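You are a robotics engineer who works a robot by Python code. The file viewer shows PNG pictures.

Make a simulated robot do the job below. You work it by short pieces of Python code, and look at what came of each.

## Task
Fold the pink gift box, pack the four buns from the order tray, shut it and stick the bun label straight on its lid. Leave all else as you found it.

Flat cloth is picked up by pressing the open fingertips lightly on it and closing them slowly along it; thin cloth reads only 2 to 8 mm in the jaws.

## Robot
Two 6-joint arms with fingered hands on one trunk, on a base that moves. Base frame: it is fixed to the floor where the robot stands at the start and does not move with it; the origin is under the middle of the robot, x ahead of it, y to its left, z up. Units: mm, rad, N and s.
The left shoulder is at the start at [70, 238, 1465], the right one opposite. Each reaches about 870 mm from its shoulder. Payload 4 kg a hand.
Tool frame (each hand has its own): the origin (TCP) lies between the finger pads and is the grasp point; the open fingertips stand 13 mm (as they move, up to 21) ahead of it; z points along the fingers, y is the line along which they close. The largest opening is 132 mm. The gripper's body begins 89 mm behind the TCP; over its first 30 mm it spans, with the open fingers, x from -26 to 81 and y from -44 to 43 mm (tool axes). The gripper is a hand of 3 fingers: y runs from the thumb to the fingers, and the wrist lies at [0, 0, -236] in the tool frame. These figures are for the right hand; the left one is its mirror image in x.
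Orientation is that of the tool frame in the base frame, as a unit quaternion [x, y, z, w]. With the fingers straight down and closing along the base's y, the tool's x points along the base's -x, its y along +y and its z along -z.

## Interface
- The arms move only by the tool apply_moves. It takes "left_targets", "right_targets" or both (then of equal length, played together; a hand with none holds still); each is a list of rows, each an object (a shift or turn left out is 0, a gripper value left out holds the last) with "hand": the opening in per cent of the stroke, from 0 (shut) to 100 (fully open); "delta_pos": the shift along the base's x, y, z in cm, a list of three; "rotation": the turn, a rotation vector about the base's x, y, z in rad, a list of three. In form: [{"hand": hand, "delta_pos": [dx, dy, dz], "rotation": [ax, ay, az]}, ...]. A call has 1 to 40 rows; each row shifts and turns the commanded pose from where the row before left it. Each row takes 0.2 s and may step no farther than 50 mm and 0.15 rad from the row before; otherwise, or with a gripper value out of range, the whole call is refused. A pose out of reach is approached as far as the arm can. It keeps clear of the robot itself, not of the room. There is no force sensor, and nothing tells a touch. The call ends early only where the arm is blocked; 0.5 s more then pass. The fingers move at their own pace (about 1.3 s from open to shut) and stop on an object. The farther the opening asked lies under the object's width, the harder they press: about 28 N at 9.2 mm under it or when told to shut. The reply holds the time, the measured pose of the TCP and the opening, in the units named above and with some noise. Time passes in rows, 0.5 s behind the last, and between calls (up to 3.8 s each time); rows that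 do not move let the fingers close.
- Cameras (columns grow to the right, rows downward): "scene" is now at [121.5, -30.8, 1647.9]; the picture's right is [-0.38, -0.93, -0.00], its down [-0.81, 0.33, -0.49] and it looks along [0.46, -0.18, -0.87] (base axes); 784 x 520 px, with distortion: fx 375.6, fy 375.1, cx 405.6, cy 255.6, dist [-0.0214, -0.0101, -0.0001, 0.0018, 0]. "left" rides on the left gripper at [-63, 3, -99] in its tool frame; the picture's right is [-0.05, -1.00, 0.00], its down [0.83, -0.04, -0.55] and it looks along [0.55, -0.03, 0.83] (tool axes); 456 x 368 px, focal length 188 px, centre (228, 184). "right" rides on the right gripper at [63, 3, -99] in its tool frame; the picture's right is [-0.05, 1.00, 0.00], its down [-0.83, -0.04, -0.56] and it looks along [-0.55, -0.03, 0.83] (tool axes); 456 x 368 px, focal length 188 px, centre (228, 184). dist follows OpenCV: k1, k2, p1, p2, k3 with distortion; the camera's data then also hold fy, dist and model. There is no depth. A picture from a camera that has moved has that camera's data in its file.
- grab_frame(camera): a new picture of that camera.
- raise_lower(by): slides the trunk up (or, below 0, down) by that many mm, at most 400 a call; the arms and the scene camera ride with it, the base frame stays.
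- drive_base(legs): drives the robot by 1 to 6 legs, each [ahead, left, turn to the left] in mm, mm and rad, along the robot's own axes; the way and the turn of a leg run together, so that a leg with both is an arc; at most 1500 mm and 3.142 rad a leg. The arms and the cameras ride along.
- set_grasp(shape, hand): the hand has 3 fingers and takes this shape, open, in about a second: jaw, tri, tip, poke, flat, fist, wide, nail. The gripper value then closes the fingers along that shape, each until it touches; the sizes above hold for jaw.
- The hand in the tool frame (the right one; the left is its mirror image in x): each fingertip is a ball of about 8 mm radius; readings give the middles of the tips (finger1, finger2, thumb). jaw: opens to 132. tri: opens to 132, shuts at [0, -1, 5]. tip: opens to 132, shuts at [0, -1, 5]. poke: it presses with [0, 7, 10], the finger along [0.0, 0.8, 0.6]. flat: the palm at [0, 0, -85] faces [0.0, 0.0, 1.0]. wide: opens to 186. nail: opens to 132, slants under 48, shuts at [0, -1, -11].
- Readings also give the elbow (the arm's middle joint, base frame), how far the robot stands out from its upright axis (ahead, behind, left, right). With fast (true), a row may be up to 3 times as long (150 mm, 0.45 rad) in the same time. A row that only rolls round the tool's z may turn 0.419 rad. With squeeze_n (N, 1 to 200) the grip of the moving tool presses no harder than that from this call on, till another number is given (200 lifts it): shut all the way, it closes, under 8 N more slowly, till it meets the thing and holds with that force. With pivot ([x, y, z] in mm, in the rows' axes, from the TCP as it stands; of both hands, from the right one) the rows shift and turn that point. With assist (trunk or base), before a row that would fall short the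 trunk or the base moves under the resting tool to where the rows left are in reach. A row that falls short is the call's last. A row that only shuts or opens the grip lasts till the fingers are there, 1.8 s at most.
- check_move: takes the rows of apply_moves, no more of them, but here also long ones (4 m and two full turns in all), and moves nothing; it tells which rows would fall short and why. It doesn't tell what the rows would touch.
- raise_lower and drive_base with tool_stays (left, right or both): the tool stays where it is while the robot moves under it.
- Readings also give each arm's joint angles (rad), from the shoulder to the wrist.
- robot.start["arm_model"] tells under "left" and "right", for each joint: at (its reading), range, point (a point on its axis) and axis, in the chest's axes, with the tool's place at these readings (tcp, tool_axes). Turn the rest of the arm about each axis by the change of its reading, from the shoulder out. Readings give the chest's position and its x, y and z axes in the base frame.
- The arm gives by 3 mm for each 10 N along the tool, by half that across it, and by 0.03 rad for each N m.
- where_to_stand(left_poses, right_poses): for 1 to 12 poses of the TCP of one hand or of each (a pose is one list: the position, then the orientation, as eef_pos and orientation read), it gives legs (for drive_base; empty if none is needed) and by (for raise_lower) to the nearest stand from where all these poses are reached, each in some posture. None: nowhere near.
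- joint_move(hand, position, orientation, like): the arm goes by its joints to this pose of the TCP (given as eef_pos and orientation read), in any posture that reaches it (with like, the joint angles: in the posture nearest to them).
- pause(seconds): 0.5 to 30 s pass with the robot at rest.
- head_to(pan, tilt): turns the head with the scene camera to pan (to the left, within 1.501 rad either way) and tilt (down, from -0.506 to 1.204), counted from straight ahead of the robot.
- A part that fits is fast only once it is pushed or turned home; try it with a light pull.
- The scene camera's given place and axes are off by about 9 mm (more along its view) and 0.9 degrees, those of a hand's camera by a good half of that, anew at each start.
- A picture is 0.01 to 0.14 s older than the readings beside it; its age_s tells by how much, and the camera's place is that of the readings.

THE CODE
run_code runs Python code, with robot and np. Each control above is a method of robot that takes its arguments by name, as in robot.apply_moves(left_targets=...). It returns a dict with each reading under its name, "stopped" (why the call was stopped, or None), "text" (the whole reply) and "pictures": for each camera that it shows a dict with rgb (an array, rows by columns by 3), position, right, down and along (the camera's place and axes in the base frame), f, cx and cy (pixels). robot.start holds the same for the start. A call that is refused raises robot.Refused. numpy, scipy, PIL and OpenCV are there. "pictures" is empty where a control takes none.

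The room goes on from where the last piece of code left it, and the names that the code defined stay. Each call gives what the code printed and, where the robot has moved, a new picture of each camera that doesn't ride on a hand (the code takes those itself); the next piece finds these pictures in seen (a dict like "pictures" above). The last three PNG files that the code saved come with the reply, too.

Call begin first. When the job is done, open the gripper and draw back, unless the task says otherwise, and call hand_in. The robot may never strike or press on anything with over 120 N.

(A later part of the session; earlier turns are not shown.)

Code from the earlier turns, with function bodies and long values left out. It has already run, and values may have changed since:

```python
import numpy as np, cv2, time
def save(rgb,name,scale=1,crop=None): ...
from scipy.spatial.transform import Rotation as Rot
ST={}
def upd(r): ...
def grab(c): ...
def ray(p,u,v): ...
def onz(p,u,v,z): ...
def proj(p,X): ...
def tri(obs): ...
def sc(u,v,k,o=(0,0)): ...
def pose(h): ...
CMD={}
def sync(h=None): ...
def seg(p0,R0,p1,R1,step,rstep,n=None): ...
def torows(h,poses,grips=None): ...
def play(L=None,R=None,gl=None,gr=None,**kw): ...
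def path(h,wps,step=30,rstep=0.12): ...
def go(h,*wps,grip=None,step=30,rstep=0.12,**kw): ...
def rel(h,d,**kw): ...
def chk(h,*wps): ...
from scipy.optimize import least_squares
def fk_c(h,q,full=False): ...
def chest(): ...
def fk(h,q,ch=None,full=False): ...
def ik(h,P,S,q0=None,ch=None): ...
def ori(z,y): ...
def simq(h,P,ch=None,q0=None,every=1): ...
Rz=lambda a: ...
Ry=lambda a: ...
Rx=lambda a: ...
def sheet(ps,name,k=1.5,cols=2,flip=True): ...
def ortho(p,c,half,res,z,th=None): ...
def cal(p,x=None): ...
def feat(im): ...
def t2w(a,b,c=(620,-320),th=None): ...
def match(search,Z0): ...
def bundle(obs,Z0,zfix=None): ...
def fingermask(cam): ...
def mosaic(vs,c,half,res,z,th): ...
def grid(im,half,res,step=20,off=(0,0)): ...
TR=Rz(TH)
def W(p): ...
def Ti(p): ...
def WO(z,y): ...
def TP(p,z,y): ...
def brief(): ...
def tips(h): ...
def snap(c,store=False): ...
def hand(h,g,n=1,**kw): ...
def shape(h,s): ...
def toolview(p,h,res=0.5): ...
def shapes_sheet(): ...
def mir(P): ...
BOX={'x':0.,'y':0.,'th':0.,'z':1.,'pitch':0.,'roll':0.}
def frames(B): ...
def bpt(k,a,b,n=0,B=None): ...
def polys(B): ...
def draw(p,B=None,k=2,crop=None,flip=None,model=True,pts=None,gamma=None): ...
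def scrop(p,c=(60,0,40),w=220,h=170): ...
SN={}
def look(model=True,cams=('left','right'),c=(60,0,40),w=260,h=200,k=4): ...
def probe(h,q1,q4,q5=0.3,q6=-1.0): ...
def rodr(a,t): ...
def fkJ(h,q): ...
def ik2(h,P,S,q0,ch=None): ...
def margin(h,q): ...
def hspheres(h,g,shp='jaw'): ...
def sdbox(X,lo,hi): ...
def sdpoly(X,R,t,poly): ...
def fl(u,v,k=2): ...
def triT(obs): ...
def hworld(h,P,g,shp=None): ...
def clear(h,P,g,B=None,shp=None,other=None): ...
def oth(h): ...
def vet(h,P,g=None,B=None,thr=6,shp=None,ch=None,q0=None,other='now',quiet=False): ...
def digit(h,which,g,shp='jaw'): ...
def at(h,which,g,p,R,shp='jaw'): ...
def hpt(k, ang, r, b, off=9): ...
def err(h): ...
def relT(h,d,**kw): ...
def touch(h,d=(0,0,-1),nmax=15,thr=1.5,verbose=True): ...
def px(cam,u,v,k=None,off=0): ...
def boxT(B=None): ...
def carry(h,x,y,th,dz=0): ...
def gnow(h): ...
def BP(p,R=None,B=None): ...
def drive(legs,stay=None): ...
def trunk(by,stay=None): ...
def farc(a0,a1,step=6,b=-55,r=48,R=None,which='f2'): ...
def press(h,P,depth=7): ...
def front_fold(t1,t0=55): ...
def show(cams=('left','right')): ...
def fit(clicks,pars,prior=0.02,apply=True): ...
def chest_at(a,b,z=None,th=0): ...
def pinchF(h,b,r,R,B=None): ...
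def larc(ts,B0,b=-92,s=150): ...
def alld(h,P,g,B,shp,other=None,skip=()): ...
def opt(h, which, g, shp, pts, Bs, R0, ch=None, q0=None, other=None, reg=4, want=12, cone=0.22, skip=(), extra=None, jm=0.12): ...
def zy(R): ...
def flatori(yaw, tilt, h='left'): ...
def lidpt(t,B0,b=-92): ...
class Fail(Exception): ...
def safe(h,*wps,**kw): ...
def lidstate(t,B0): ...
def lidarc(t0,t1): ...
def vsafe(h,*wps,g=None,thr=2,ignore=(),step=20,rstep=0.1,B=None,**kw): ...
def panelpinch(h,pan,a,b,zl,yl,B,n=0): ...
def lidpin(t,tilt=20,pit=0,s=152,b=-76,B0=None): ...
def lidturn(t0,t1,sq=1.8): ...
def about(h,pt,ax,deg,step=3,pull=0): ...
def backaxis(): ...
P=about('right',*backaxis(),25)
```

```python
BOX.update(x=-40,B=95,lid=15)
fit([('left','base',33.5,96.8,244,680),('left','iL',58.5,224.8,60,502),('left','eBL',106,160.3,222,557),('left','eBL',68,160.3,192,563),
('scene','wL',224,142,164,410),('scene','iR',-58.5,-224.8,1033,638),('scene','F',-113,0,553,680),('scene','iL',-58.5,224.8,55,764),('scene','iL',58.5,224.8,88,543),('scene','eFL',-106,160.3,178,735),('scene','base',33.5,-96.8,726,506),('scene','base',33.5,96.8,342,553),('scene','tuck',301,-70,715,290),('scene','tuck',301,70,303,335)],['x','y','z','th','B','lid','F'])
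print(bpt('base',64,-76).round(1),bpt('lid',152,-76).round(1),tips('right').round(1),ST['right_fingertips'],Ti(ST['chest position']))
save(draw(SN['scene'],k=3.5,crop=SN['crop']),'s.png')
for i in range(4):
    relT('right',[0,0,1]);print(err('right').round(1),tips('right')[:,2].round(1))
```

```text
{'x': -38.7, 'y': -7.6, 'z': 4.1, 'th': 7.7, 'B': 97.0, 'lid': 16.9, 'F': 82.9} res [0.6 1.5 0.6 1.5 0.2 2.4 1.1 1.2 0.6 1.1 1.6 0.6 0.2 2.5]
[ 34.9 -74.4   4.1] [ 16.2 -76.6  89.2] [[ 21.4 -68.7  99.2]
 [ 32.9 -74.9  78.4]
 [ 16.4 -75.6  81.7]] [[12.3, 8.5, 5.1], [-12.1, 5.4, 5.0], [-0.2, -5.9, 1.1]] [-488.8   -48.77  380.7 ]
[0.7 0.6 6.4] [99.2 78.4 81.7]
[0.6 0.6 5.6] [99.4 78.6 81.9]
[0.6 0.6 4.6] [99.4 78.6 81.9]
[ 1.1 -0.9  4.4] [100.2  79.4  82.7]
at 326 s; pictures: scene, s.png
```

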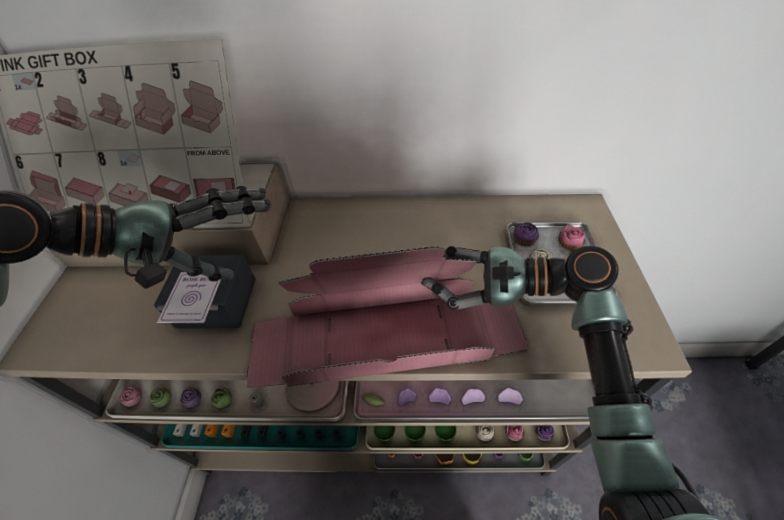

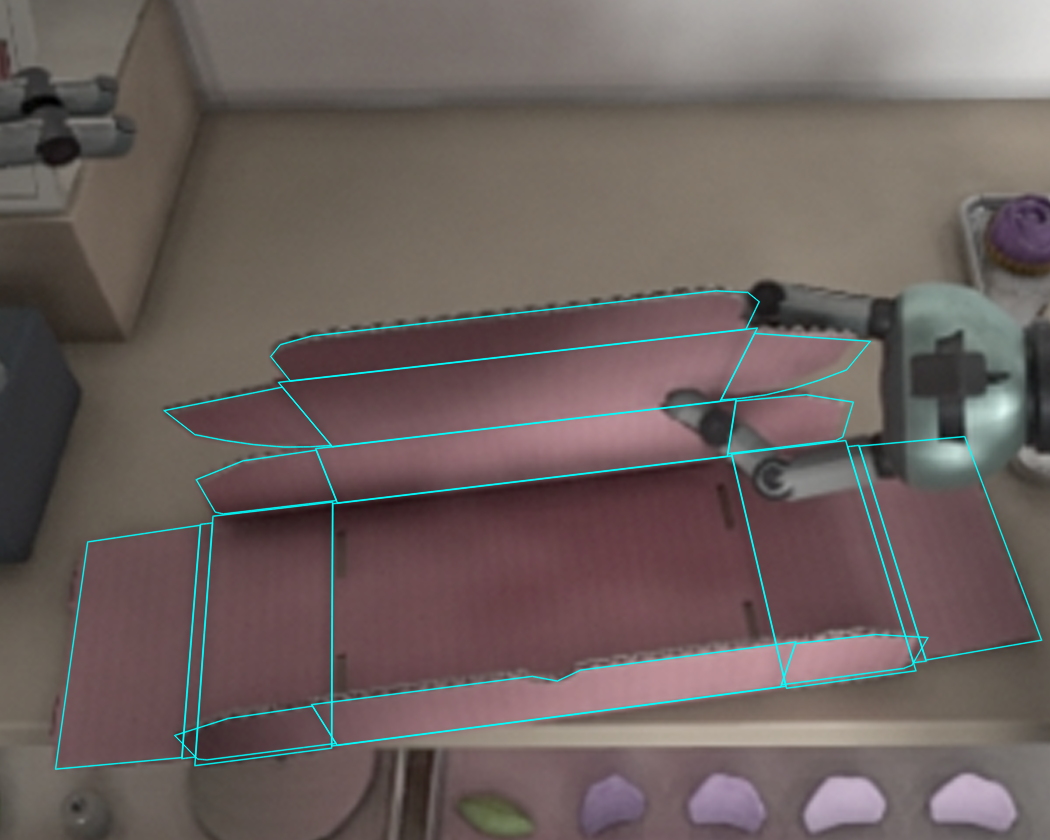

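```python
BOX.update(x=-36.5,z=1.2)
def arc2(h,pt,ax,dpos,drot,dr=0,step=3):
    p,R=CMD[h];pt=W(pt);ax=TR.apply(ax);n=int(np.ceil(max(abs(dpos),abs(drot))/step));P=[]
    c=p+R.apply([0,0,4.5]);v=c-pt;va=ax*(v@ax);vr=v-va;r=np.linalg.norm(vr)
    for i in range(1,n+1):
        s=i/n;S=Rot.from_rotvec(ax*np.radians(drot)*s)*R
        P.append((pt+va+Rot.from_rotvec(ax*np.radians(dpos)*s).apply(vr)*(r+dr*s)/r-S.apply([0,0,4.5]),S))
    return P
P=arc2('right',*backaxis(),18,4,2.0);print(chk('right',*P)[:60])
play(R=P);BOX.update(B=118,lid=9);brief();print(ST['right_fingertips'])
safe('left',TP([-40,215,150],[0.25,-0.85,-0.45],[0.35,-0.35,0.85]))
look(c=(20,0,60),h=240,w=300,k=3.5,cams=('left',))
```

```text
every row is in reach
right fingertips at the last pose, as 
l [ 11.5 191.8 192.3] z [ 0.45 -0.68 -0.58] y [ 0.2  -0.55  0.81] w 131.5 err [-0.3  0.1 -0.6] 0.0 j [ 0.12  1.05  2.11  1.63 -1.09 -0.66]
r [ -4.1 -80.9  79.5] z [ 0.17  0.97 -0.18] y [ 0.75 -0.01  0.66] w 0.3 err [ 0.1 -0.3  4.3] 0.012 j [ 0.09  0.1   1.75  1.44 -1.43 -0.43]
[[12.5, 7.3, 5.6], [-12.4, 6.5, 5.1], [-0.2, -5.9, 1.1]]
at 329 s; pictures: scene, s.png, h.png
```

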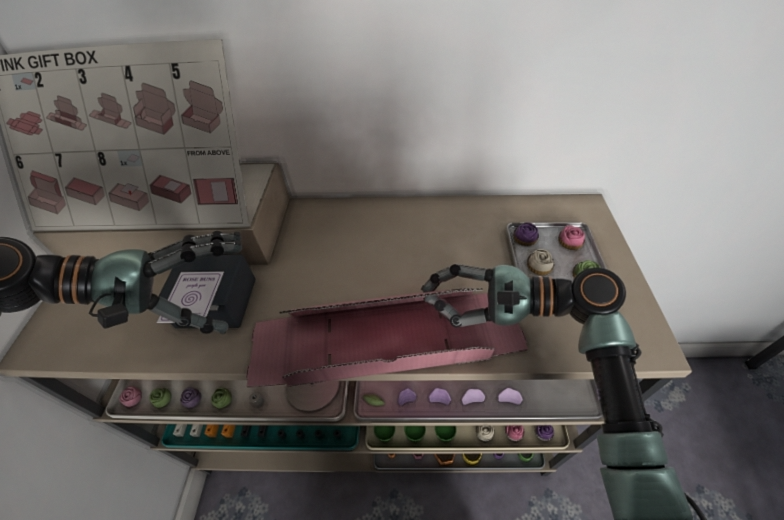

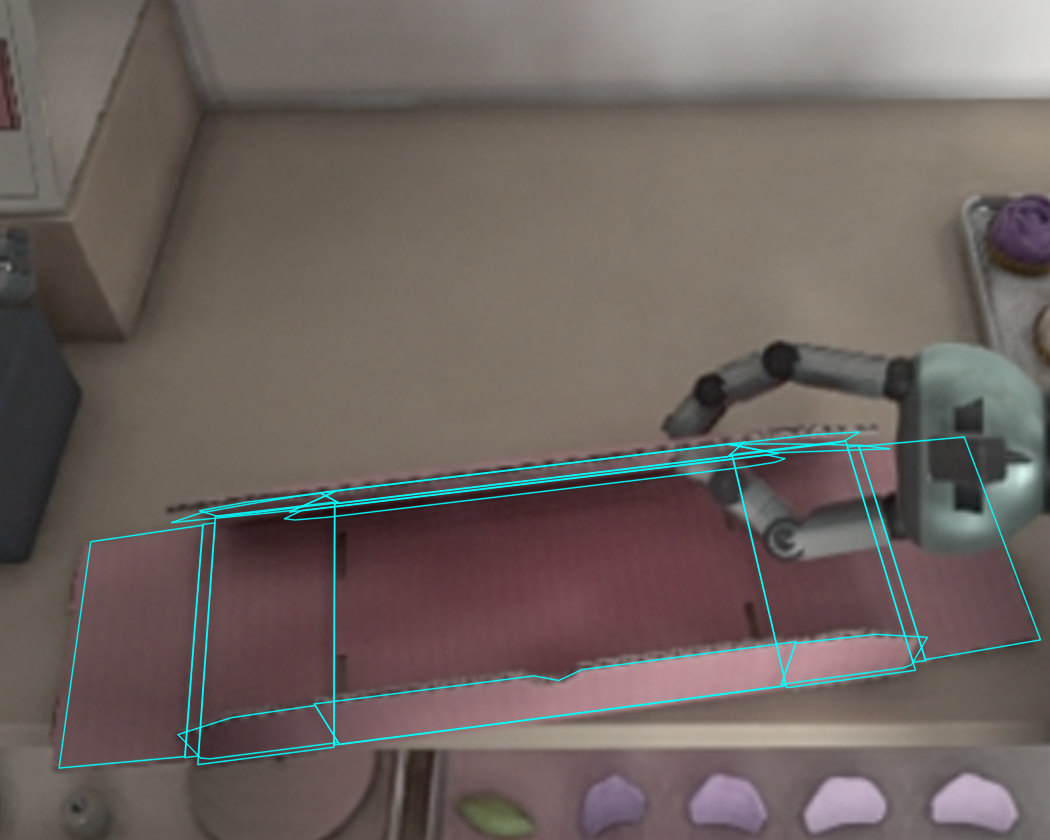

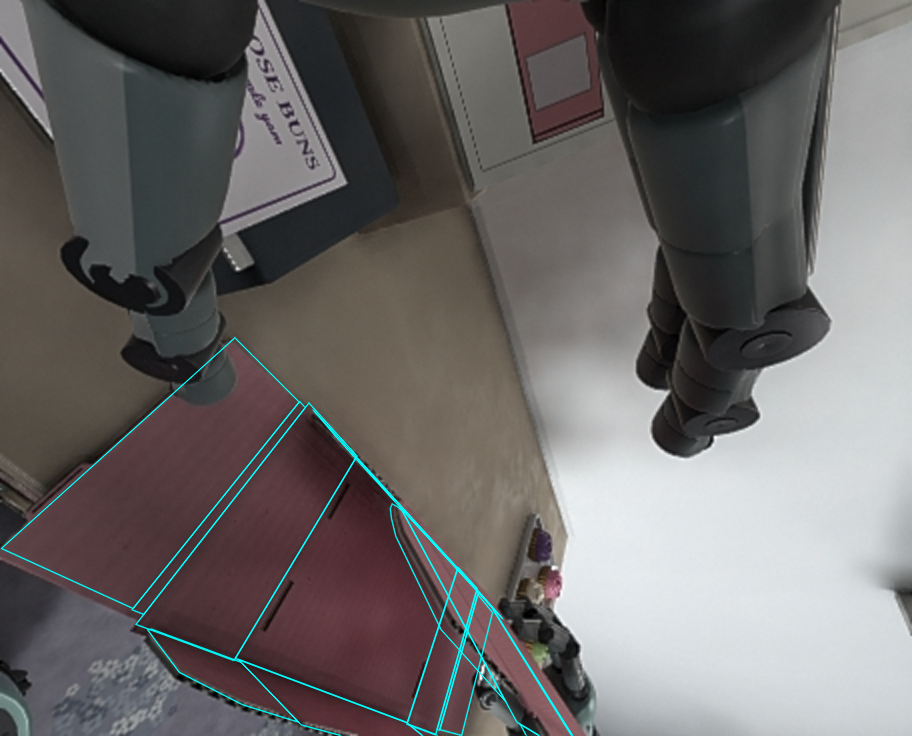

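```python
BOX.update(B=116,lid=8)
VL2=TP([-40,200,120],[0.12,-0.62,-0.77],[-1,-0.12,0])
vsafe('left',TP([-40,215,165],[0.15,-0.7,-0.68],[-0.5,-0.6,0.55]),VL2,thr=8,B=dict(BOX,B=138))
P=arc2('right',*backaxis(),20,19,1.0);t=chk('right',*P);print(t[:60])
vet('right',P[-1:],3,B=dict(BOX,B=136),thr=15)
play(R=P);BOX.update(B=136,lid=8);brief();print(ST['right_fingertips'])
look(c=(20,0,60),h=240,w=300,k=3.5,cams=('left',))
```

```text
left n 21 ikerr 0.1 margin [1.08 0.95 0.51 0.73 0.33 0.52] dq 0.09 qend [ 0.22  0.77  2.    1.48 -1.68 -2.48] {}
every row is in reach
right fingertips at the last pose, as 
right n 1 ikerr 0.0 margin [1.13 0.28 0.79 1.29 0.66 2.12] dq 0 qend [-0.02  0.11  1.72  1.57 -1.35 -0.88] {'B': (7.8, 'f2T', 0), 'eFR': (1.3, 'palm', 0), 'lid': (-4.5, 'f1T', 0), 'wR': (5.9, 'f2D', 0)}
l [-38.9 200.4 118.8] z [ 0.12 -0.63 -0.77] y [-0.99 -0.15 -0.03] w 131.5 err [ 1.1  0.4 -1.2] 0.008 j [ 0.2   0.81  2.01  1.51 -1.64 -2.49]
r [-28.8 -84.   60. ] z [ 0.21  0.98 -0.07] y [ 0.51 -0.04  0.86] w 0.3 err [-1.2 -0.2  2.9] 0.008 j [-0.03  0.11  1.75  1.57 -1.35 -0.88]
[[12.0, 8.7, 4.8], [-12.4, 6.5, 5.1], [-0.2, -5.9, 1.1]]
at 335 s; pictures: scene, s.png, h.png
```

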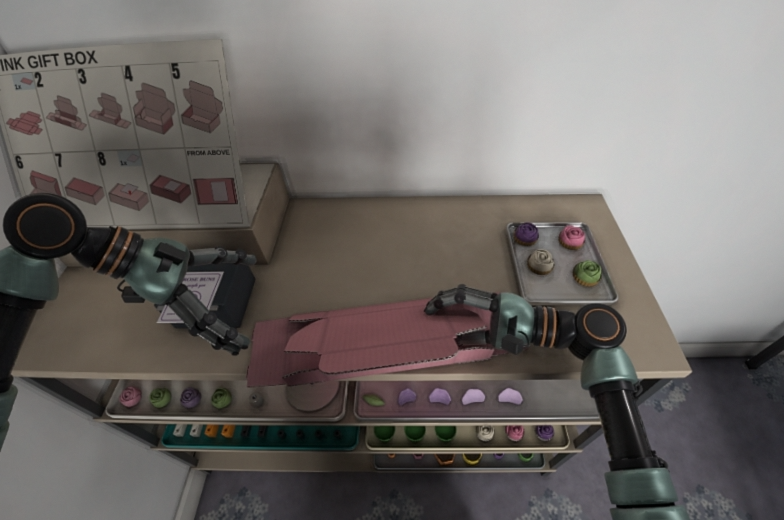

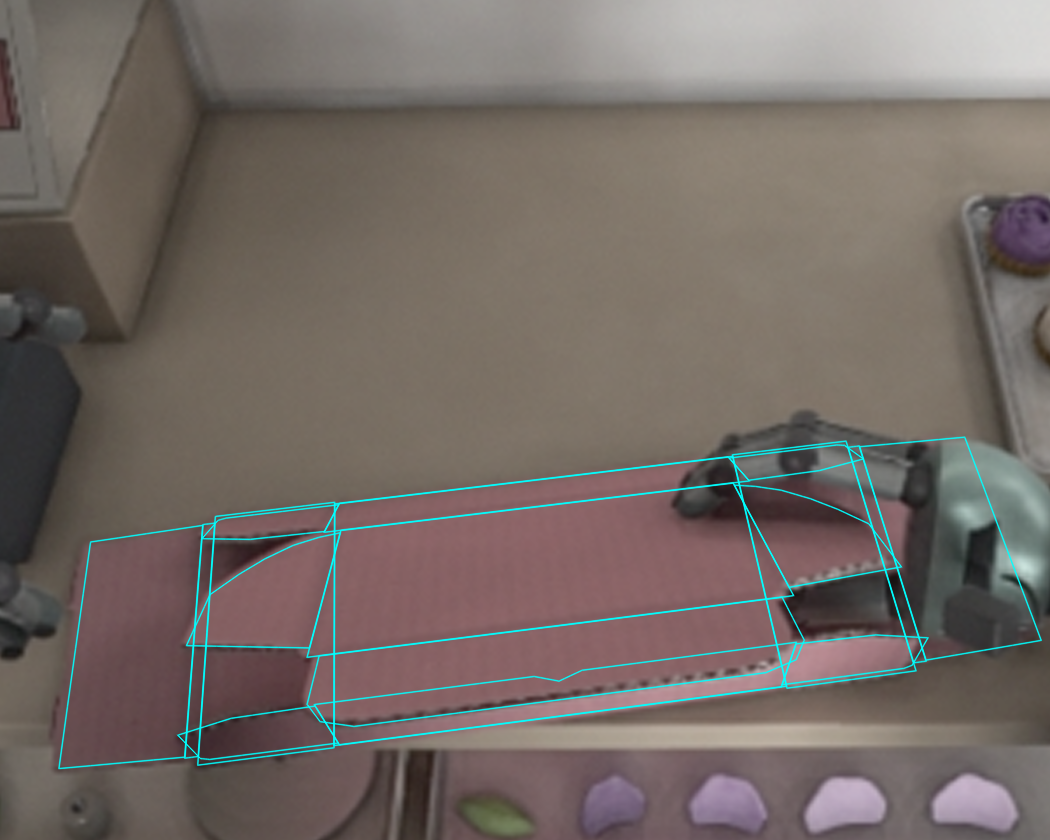

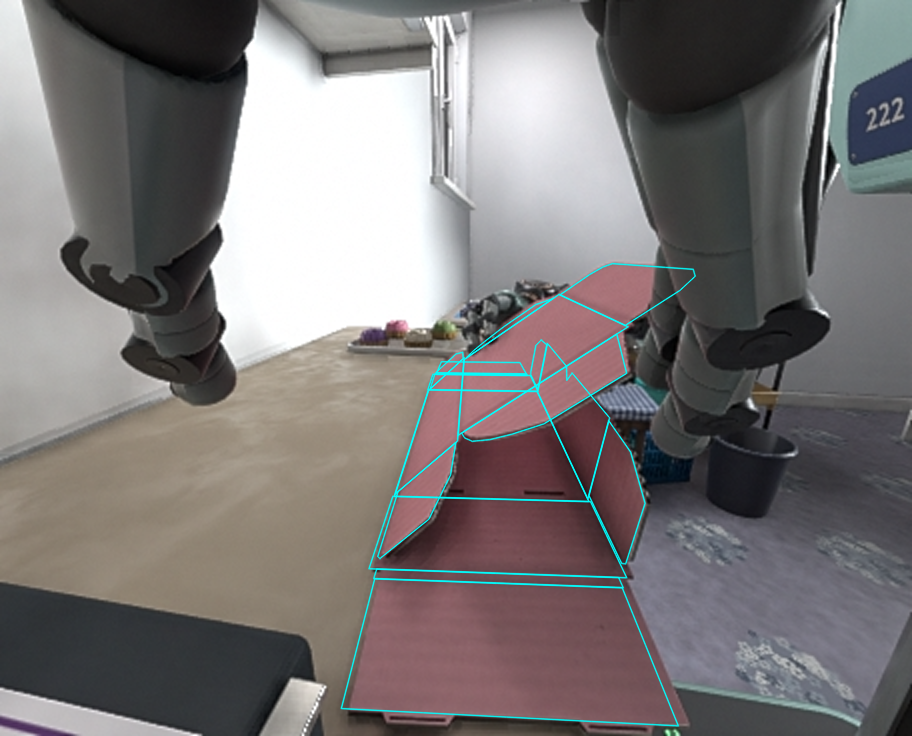

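```python
P=arc2('right',*backaxis(),-47,-52,2.5);play(R=P);BOX.update(B=90,lid=4);brief()
relT('right',[0,0,2]);print(err('right'))
go('right',carry('right',-5,0,0,1),step=5,rstep=0.02);BOX.update(x=-5,y=0,th=0)
relT('right',[0,0,-2.5])
hand('right',25);hand('right',25)
look(c=(20,0,60),h=240,w=300,k=3.5,cams=('left',))
```

```text
l [-39.2 200.  117.8] z [ 0.12 -0.63 -0.77] y [-0.99 -0.15 -0.03] w 131.5 err [ 0.8  0.  -2.2] 0.008 j [ 0.2   0.81  2.01  1.51 -1.64 -2.49]
r [ 33.2 -76.3  89.6] z [ 0.02  0.95 -0.32] y [0.99 0.02 0.14] w 0.4 err [-0.5 -0.8  0. ] 0.006 j [ 0.34  0.05  1.57  1.31 -1.65  0.19]
[ 0.01  1.19 -0.89]
at 344 s; pictures: scene, s.png, h.png
```

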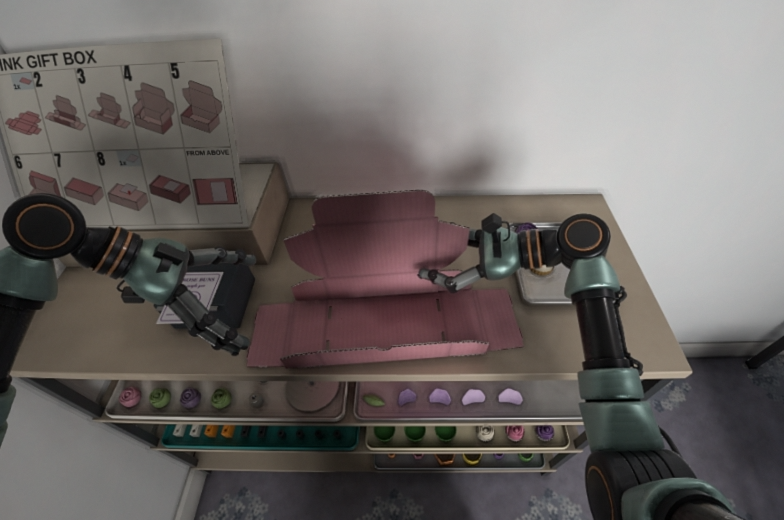

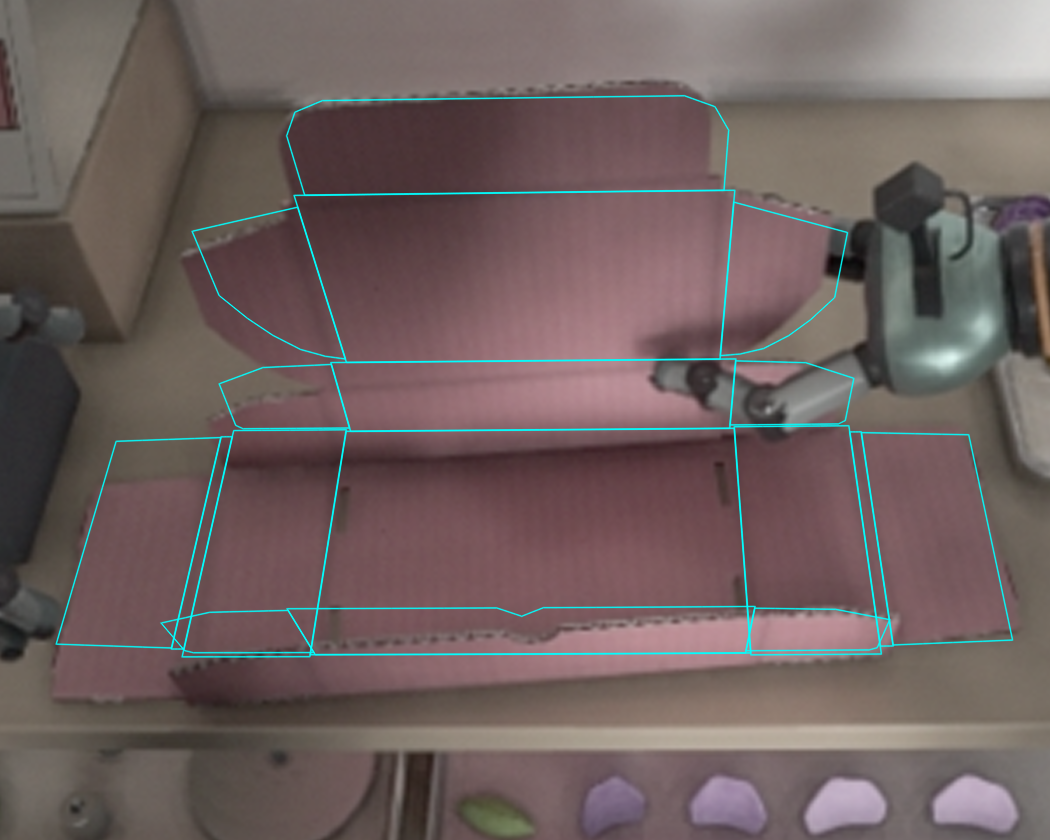

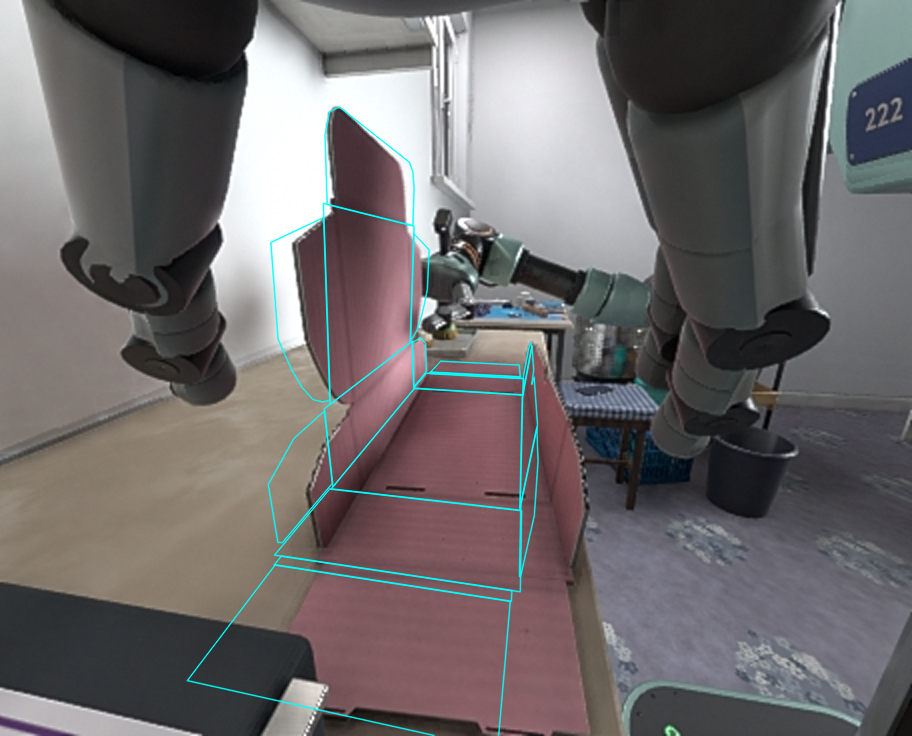

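```python
BOX.update(x=-17,th=3.7,y=-2,B=87,lid=0)
p,R=CMD['right']
vsafe('right',(p-R.apply([0,0,1])*95+[0,0,10],R),ignore=('lid','wR'))
VR2=TP([-45,-215,140],[0.12,0.62,-0.77],[1,-0.12,0])
vsafe('right',VR2,g=100,thr=6)
upd(robot.pause(seconds=1));look(c=(20,0,60),h=240,w=300,k=3.5,model=False)
```

```text
right n 5 ikerr 0.0 margin [1.47 0.27 0.85 1.31 0.47 2.7 ] dq 0.06 qend [ 0.32  0.34  1.66  1.56 -1.53  0.3 ] {'wR': (0.7, 'f1T', 3)}
right n 6 ikerr 0.0 margin [1.42 0.55 0.37 1.36 0.14 2.18] dq 0.09 qend [ 0.29  0.49  2.14  1.28 -1.87  0.83] {}
at 348 s; pictures: scene, s.png, h.png
```

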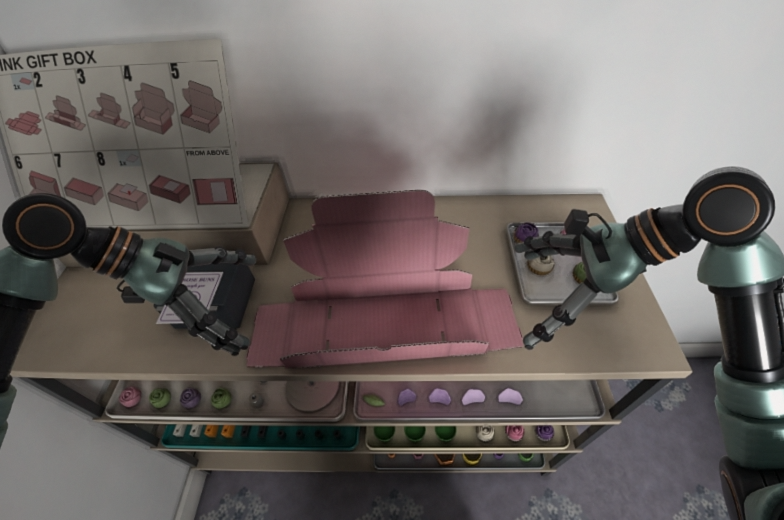

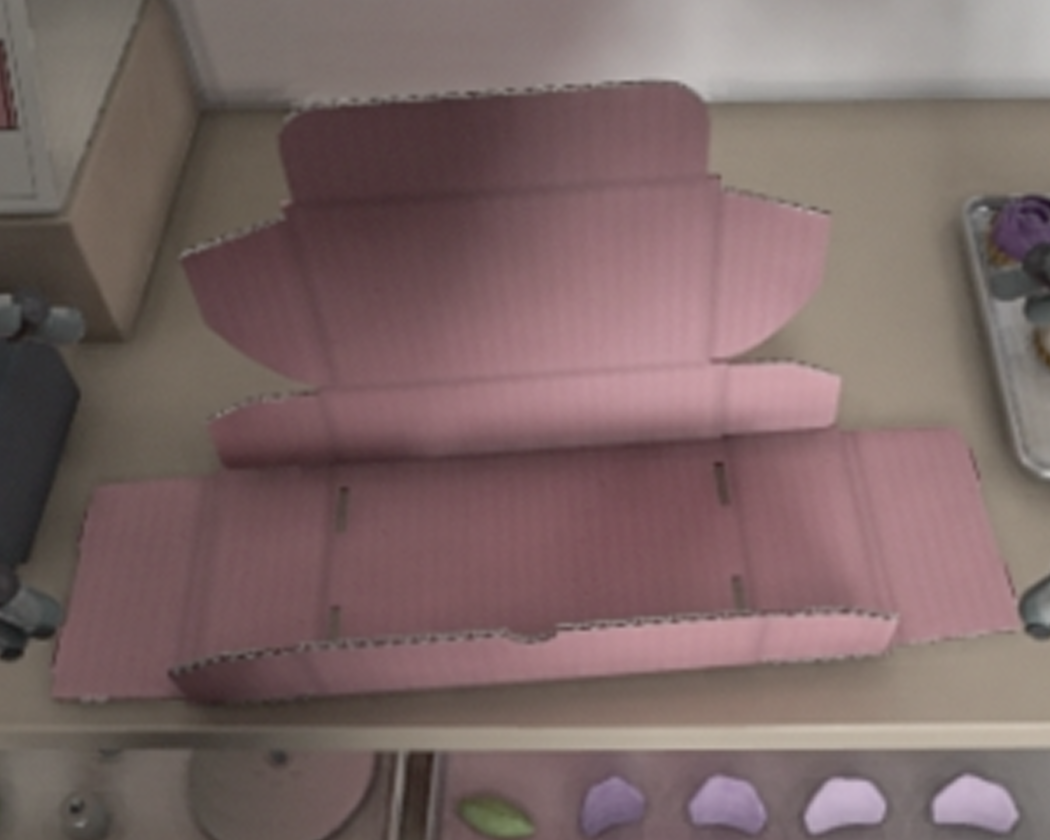

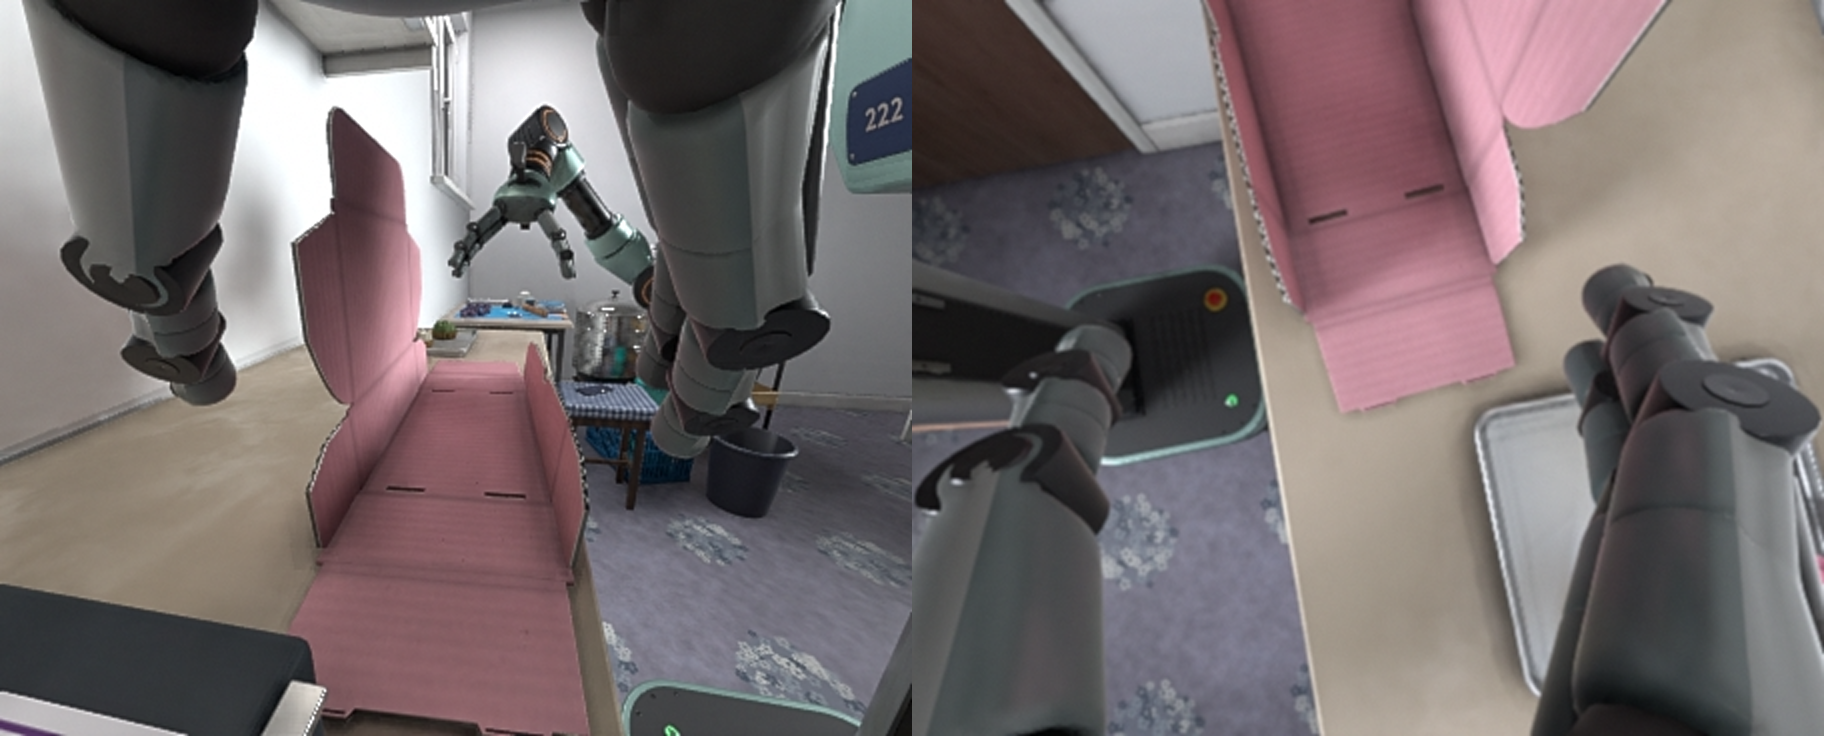

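```python
fit([('left','base',33.5,96.8,406,489),('left','base',-33.5,96.8,506,495),('left','base',33.5,-96.8,442,391),('left','base',-33.5,-96.8,501,393),('left','wL',224,142,293,243),('left','lid',246.5,92.5,332,211),('left','eBL',106,160.3,309,491),('left','eBL',68,160.3,319,546),('left','eFL',-106,160.3,584,512),('left','eFL',-68,160.3,574,570),
('right','base',33.5,-96.8,1424,191),('right','base',-33.5,-96.8,1328,216),('right','iR',58.5,-224.8,1515,368),('right','iR',-58.5,-224.8,1341,411),('right','eBR',106,-160.3,1522,241),('right','eFR',-106,-160.3,1288,300),
('scene','wL',224,142,182,256),('scene','wR',224,-142,830,213),('scene','F',-113,0,533,640),('scene','lid',246.5,-92.5,720,177),('scene','eFL',-106,160.3,170,675),('scene','eFR',-106,-160.3,897,614)],['x','y','th','B','lid','F','wR','wL','tuck','eFR','eBR'])
show()
```

```text
{'x': -18.0, 'y': -2.5, 'th': 4.6, 'B': 87.5, 'lid': 1.5, 'F': 85.1, 'wR': 4.0, 'wL': 0.4, 'tuck': 0.0, 'eFR': 0.4, 'eBR': 0.1} res [1.3 1.4 0.2 0.7 0.9 4.7 0.6 4.5 1.9 2.3 0.8 0.7 2.3 0.4 0.6 1.1 1.3 1.8 1.6 1.3 1.  2.3]
at 348 s; pictures: h.png
```

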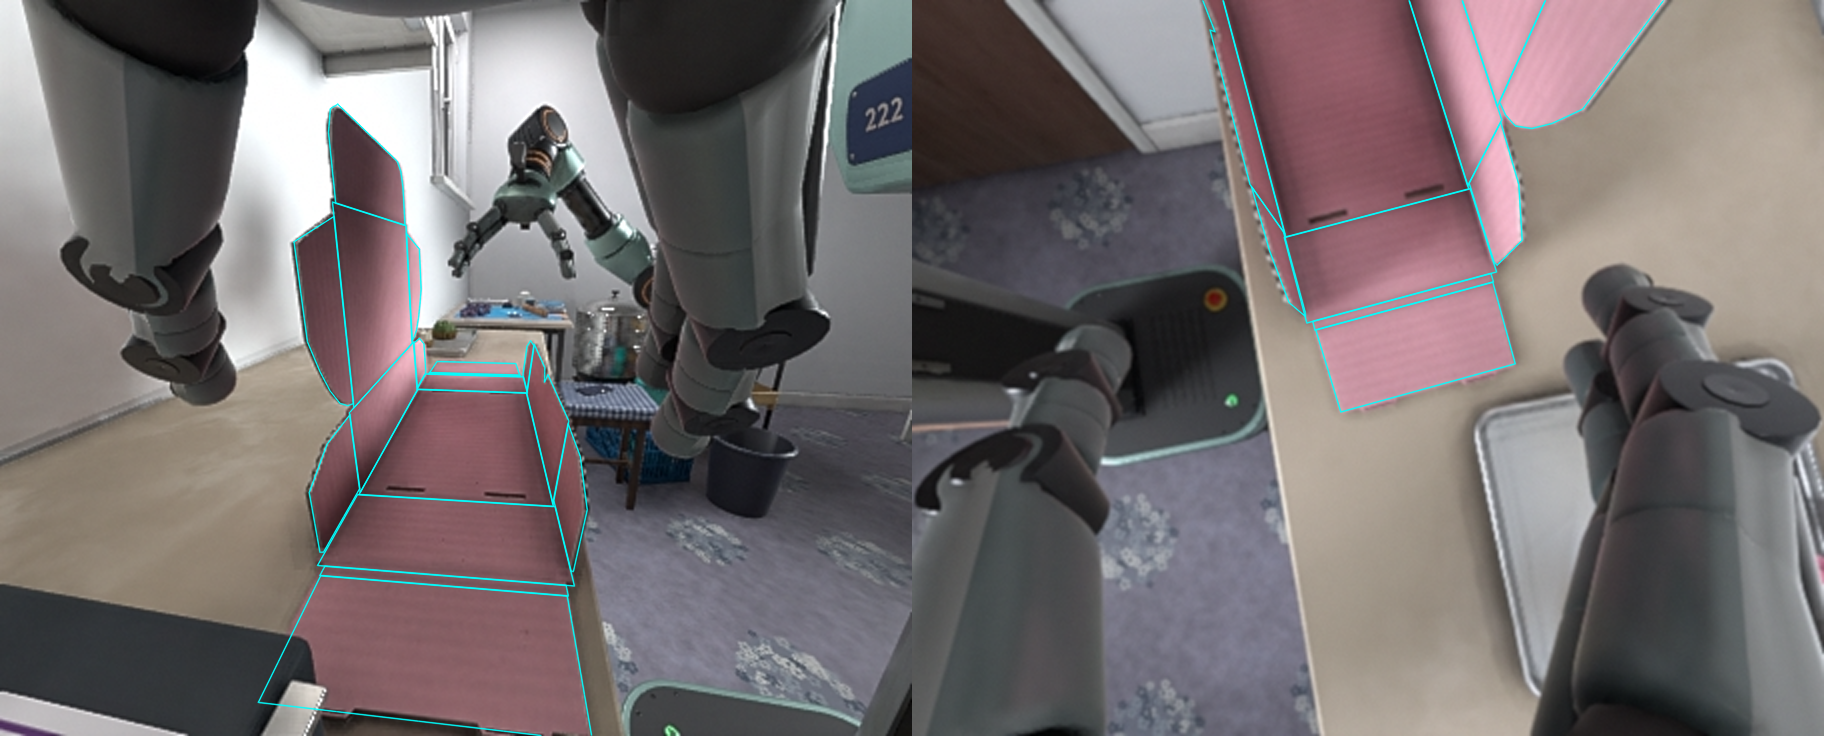

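```python
BOX.update(eFR=0,eBR=0,wL=0)
Q0={'left':[.4,0,0,1.3,.6,-1.5,-1.2],'right':[.4,0,0,1.3,.6,-1.5,-1.2]}
def seedq(h,P,ch):
    best=None
    for j7 in(-2.2,-0.8,0.6,2.0):
        q,e,_=ik2(h,*P,[.4,0.1,0,1.3,.7,-1.5,j7],ch)
        q[6]=(q[6]+np.pi)%(2*np.pi)-np.pi
        s=margin(h,q).min()-e/100
        if best is None or s>best[0]: best=(s,q)
    return best[1]
def stand(poses,A=(-640,-600,-560,-520,-480),Bv=(-120,-80,-40,0,40,80,120),Z=(380,420,460),ths=(0,),top=4):
    ch0=chest_at(-560,0,420);qs=[seedq(h,P,ch0) for h,P in poses];out=[]
    for a in A:
      for b in Bv:
        for z in Z:
          for th in ths:
            ch=chest_at(a,b,z,th);m=9
            for (h,P),q in zip(poses,qs):
                qq,e,_=ik2(h,*P,q,ch);mm=margin(h,qq);mm[1]*=2;m=min(m,mm.min()-e/100)
                if m<-0.1: break
            out.append((round(float(m),2),a,b,z,th))
    out.sort(reverse=True);return out[:top]
def bori(R,B=None): return boxT(B)[1]*R
best=[]
for a in(15,25,35):
  for yaw in(-100,-90,-80,-70):
    for tilt in(25,32,40):
        P=at('left','ff',0,BP([a,-40,9.5]),bori(flatori(yaw,tilt)),'flat')
        d=[min(v[0] for k,v in clear('left',P,0,dict(BOX,F=t),'flat').items() if k not in('base','table')) for t in(85,100,120,140)]
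        best.append((round(min(d),1),a,yaw,tilt))
print(sorted(best,reverse=True)[:10])
def earsolve(h,eps,elev=36,r=43,B0=None,x0=None):
    B0=B0 or BOX;k=1 if h=='left' else -1;s_='L' if k>0 else 'R'
    B=dict(B0);B['eF'+s_]=B['eB'+s_]=eps;F=frames(B);e=np.radians(elev)
    def mk(x):
        R=bori(Rz(x[2]/100)*WO([0,-k*np.cos(e),-np.sin(e)],[1,0,0]),B0)
        return (W(BP([x[0],x[1],27],B=B0)),R)
    def f(x):
        X,rad,N=hworld(h,mk(x),x[3],'wide');out=[]
        for pan,names in(('eB'+s_,['f1T','f2T']),('eF'+s_,['thT'])):
            Y=(X[[N.index(n) for n in names]]-F[pan][1])@F[pan][0];i=np.argmax(Y[:,2])
            out+=[(Y[i,2]+9)*3,(abs(Y[:,1]).mean()-100.3-r)*0.4]
        return np.r_[out,x[2]*0.3,x[0]*0.2]
    s=least_squares(f,x0 if x0 is not None else [0,k*148,0,75],bounds=([-30,-250,-30,8],[30,250,30,100]),diff_step=1e-2)
    return mk(s.x),s.x,B
x=None;EP=[]
for eps in(-8,0,15,30,45,60,75,90,105,120,139):
    P,x,B=earsolve('right',eps,x0=x);EP.append((P,x,B))
    print(eps,x.round(1),{k:(round(v[0]),v[1]) for k,v in clear('right',P,x[3],B,'wide').items() if v[0]<8})
```

```text
[(18.7, 25, -70, 25), (18.5, 25, -80, 32), (18.5, 25, -80, 25), (12.8, 25, -70, 32), (11.9, 15, -90, 32), (10.5, 15, -80, 25), (9.7, 15, -80, 32), (9.5, 15, -70, 25), (9.3, 15, -90, 25), (9.1, 35, -70, 40)]
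-8 [   0.1 -141.7   -0.5   77.6] {'eFR': (-9, 'thD'), 'eBR': (-5, 'f1D')}
0 [   0.3 -146.8   -0.4   71.2] {'table': (6, 'f2T'), 'eFR': (-7, 'thD'), 'eBR': (-3, 'f1M'), 'sR': (7, 'f2T')}
15 [   0.9 -147.8   -0.8   60.9] {'table': (6, 'f2T'), 'eFR': (-1, 'thD'), 'eBR': (0, 'f1T'), 'sR': (4, 'f2T')}
30 [   1.4 -146.1   -1.8   50.5] {'table': (7, 'f2T'), 'eFR': (0, 'thT'), 'eBR': (0, 'f1T'), 'sR': (4, 'f2T')}
45 [   1.9 -141.7   -3.6   40.6] {'table': (7, 'f2T'), 'eFR': (0, 'thT'), 'eBR': (0, 'f1T'), 'sR': (4, 'f2T')}
60 [   2.3 -134.7   -6.6   32.1] {'table': (7, 'f2T'), 'eFR': (0, 'thT'), 'eBR': (0, 'f1T'), 'sR': (4, 'f2T')}
75 [   1.8 -125.4  -11.5   26.2] {'table': (7, 'f2T'), 'eFR': (0, 'thT'), 'eBR': (0, 'f1T'), 'sR': (4, 'f2T')}
90 [  -1.5 -115.1  -16.1   23.4] {'table': (7, 'f2T'), 'eFR': (0, 'thT'), 'eBR': (0, 'f1T'), 'sR': (4, 'f2T')}
105 [  -5.9 -104.1  -13.4   21. ] {'table': (7, 'f2T'), 'base': (7, 'f2T'), 'eFR': (0, 'thT'), 'eBR': (0, 'f1T'), 'sR': (4, 'f2T')}
120 [ -6.3 -91.9  -6.8  20.7] {'table': (7, 'f2T'), 'base': (4, 'f2T'), 'eFR': (0, 'thT'), 'eBR': (0, 'f1T'), 'sR': (5, 'f2T')}
139 [ -4.2 -77.8  -2.9  26.6] {'table': (7, 'f2T'), 'base': (4, 'f2T'), 'eFR': (0, 'thT'), 'eBR': (0, 'f1D')}
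at 348 s; pictures: none, as the robot has not moved
```

```python
H=at('left','ff',0,BP([25,-40,9.5]),bori(flatori(-80,32)),'flat')
Rf=WO([0.42,0.77,-0.48],[0.2,0.4,0.88])
A=farc(70,141,b=-45)
print(stand([('left',H),('left',(H[0]+[0,0,70],H[1])),('right',A[0]),('right',A[-1]),('right',EP[0][0]),('right',EP[-1][0])]))
vet('right',A,0,B=[dict(BOX,F=t) for t in np.linspace(70,141,len(A))],thr=12,shp='flat',other=hworld('left',H,0,'flat'),ch=chest_at(-600,-40,420),q0=Q0['right'])
```

```text
[(0.14, -640, -40, 380, 0), (0.11, -600, -40, 460, 0), (0.11, -600, -40, 420, 0), (0.11, -600, -40, 380, 0)]
right n 13 ikerr 0.0 margin [1.04 0.07 0.6  2.   0.71 1.84] dq 0.02 qend [ 0.06 -0.08  1.71  0.87 -1.26 -1.16] {'F': (-0.3, 'f2T', 12)}
at 348 s; pictures: none, as the robot has not moved
```

```python
def goto_stand(a,b,z,stay='both'):
    c=Ti(ST['chest position']);hd=ST['robot x, y, heading'][2]
    if z>c[2]+8 and not trunk(z-c[2],stay): raise Fail('trunk')
    d=Rz(-hd).apply(TR.apply([a-c[0],b-c[1],0]))
    if np.hypot(*d[:2])>6 and not drive([[float(d[0]),float(d[1]),0]],stay): raise Fail('drive')
    if z<c[2]-8 and not trunk(z-c[2],stay): raise Fail('trunk')
def reshape(h,s):
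    cur=ST[h+'_shape']
    if cur==s: return
    # the hand passes through its widest opening: make sure there is room
    w=min(v[0] for g,sh in((100,'wide'),(100,'jaw'),(45,'jaw'),(0,'flat')) for v in clear(h,CMD[h],g,shp=sh,other=hworld(oth(h),CMD[oth(h)],gnow(oth(h)))).values())
    if w<8: raise Fail(f'no room to reshape {w}')
    if cur=='flat': shape(h,'wide')
    elif gnow(h)<60: hand(h,100,squeeze_n=200)
    if ST[h+'_shape']!=s: shape(h,s)
goto_stand(-600,-40,440)
vsafe('left',TP([-30,170,165],[0.15,-0.55,-0.8],[-0.6,-0.7,0.35]),TP([-40,120,165],[0.2,-0.55,-0.8],[0.1,-0.8,0.55]),thr=8)
reshape('left','flat')
vsafe('right',TP([-110,-190,150],[0.4,0.7,-0.55],[0.4,0.4,0.8]),thr=8)
reshape('right','flat')
vsafe('left',(H[0]+TR.apply([-8,35,85]),H[1]),(H[0]+[0,0,15],H[1]),thr=5)
def pressH(h,H,depth=7):
    go(h,(H[0]+[0,0,1],H[1]),step=5);go(h,(H[0]-[0,0,depth],H[1]),step=2);hand(h,None,2);print('press',err(h).round(1),tips(h)[:,2].round(1))
pressH('left',H);brief();look(c=(0,0,40),cams=())
```

```text
chest [-486.  -48.  438.]
chest [-597.  -41.  438.] [-83.2, -302.1, -0.083]
left n 16 ikerr 0.2 margin [1.67 0.41 0.77 1.8  0.08 0.32] dq 0.12 qend [ 0.52  0.16  1.74  0.81 -1.92 -1.06] {}
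right n 12 ikerr 0.0 margin [1.18 0.47 0.41 1.67 0.17 2.46] dq 0.1 qend [ 0.03  0.48  2.1   1.19 -1.32 -0.54] {}
left n 11 ikerr 0.0 margin [1.68 0.05 0.81 2.13 0.09 1.81] dq 0.07 qend [ 0.56 -0.21  1.22  0.34 -1.58 -1.19] {}
press [ 1.9 -1.9  6.6] [ 8.5 10.4 22.3]
l [  4.7 -14.2   9.8] z [ 0.14 -0.52 -0.84] y [ 0.21 -0.81  0.54] w 0.0 err [ 1.9 -1.9  6.6] 0.017 j [ 0.54 -0.19  1.2   0.37 -1.54 -1.22]
r [-109.9 -190.9  149.3] z [ 0.41  0.71 -0.56] y [0.41 0.41 0.82] w 0.0 err [ 0.1 -0.9 -0.7] 0.006 j [ 0.03  0.46  2.12  1.17 -1.32 -0.53]
at 370 s; pictures: scene, s.png
```

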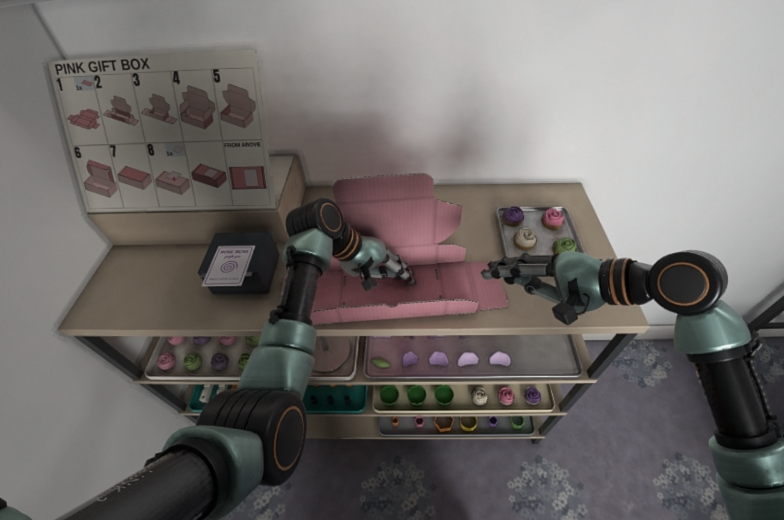

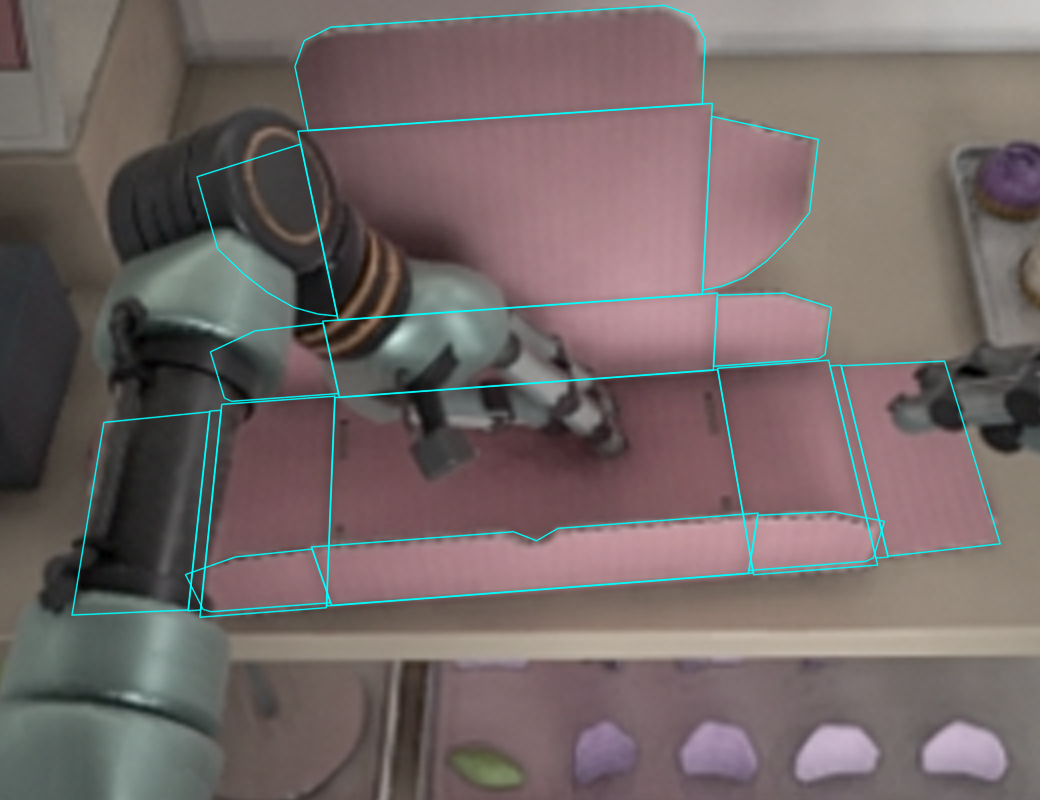

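```python
A=farc(72,141,b=-45)
vsafe('right',(A[0][0]+TR.apply([-25,-15,25]),Rf),A[0],thr=3)
play(R=A[1:]+[A[-1]]*4);print('eR',err('right').round(1),'eL',err('left').round(1))
BOX['F']=139;a=draw(snap('left'))
play(R=farc(141,70,b=-45)[1:]);BOX['F']=90
look(c=(0,0,40),cams=('left',));save(np.hstack([a,draw(SN['left'])]),'h.png')
```

```text
right n 10 ikerr 0.0 margin [0.97 0.09 0.42 1.72 0.68 1.82] dq 0.08 qend [-0.12 -0.08  1.86  0.88 -1.25 -1.18] {}
eR [-0.9  0.2  1.4] eL [ 3.7 -1.6  8.9]
at 380 s; pictures: scene, s.png, h.png
```

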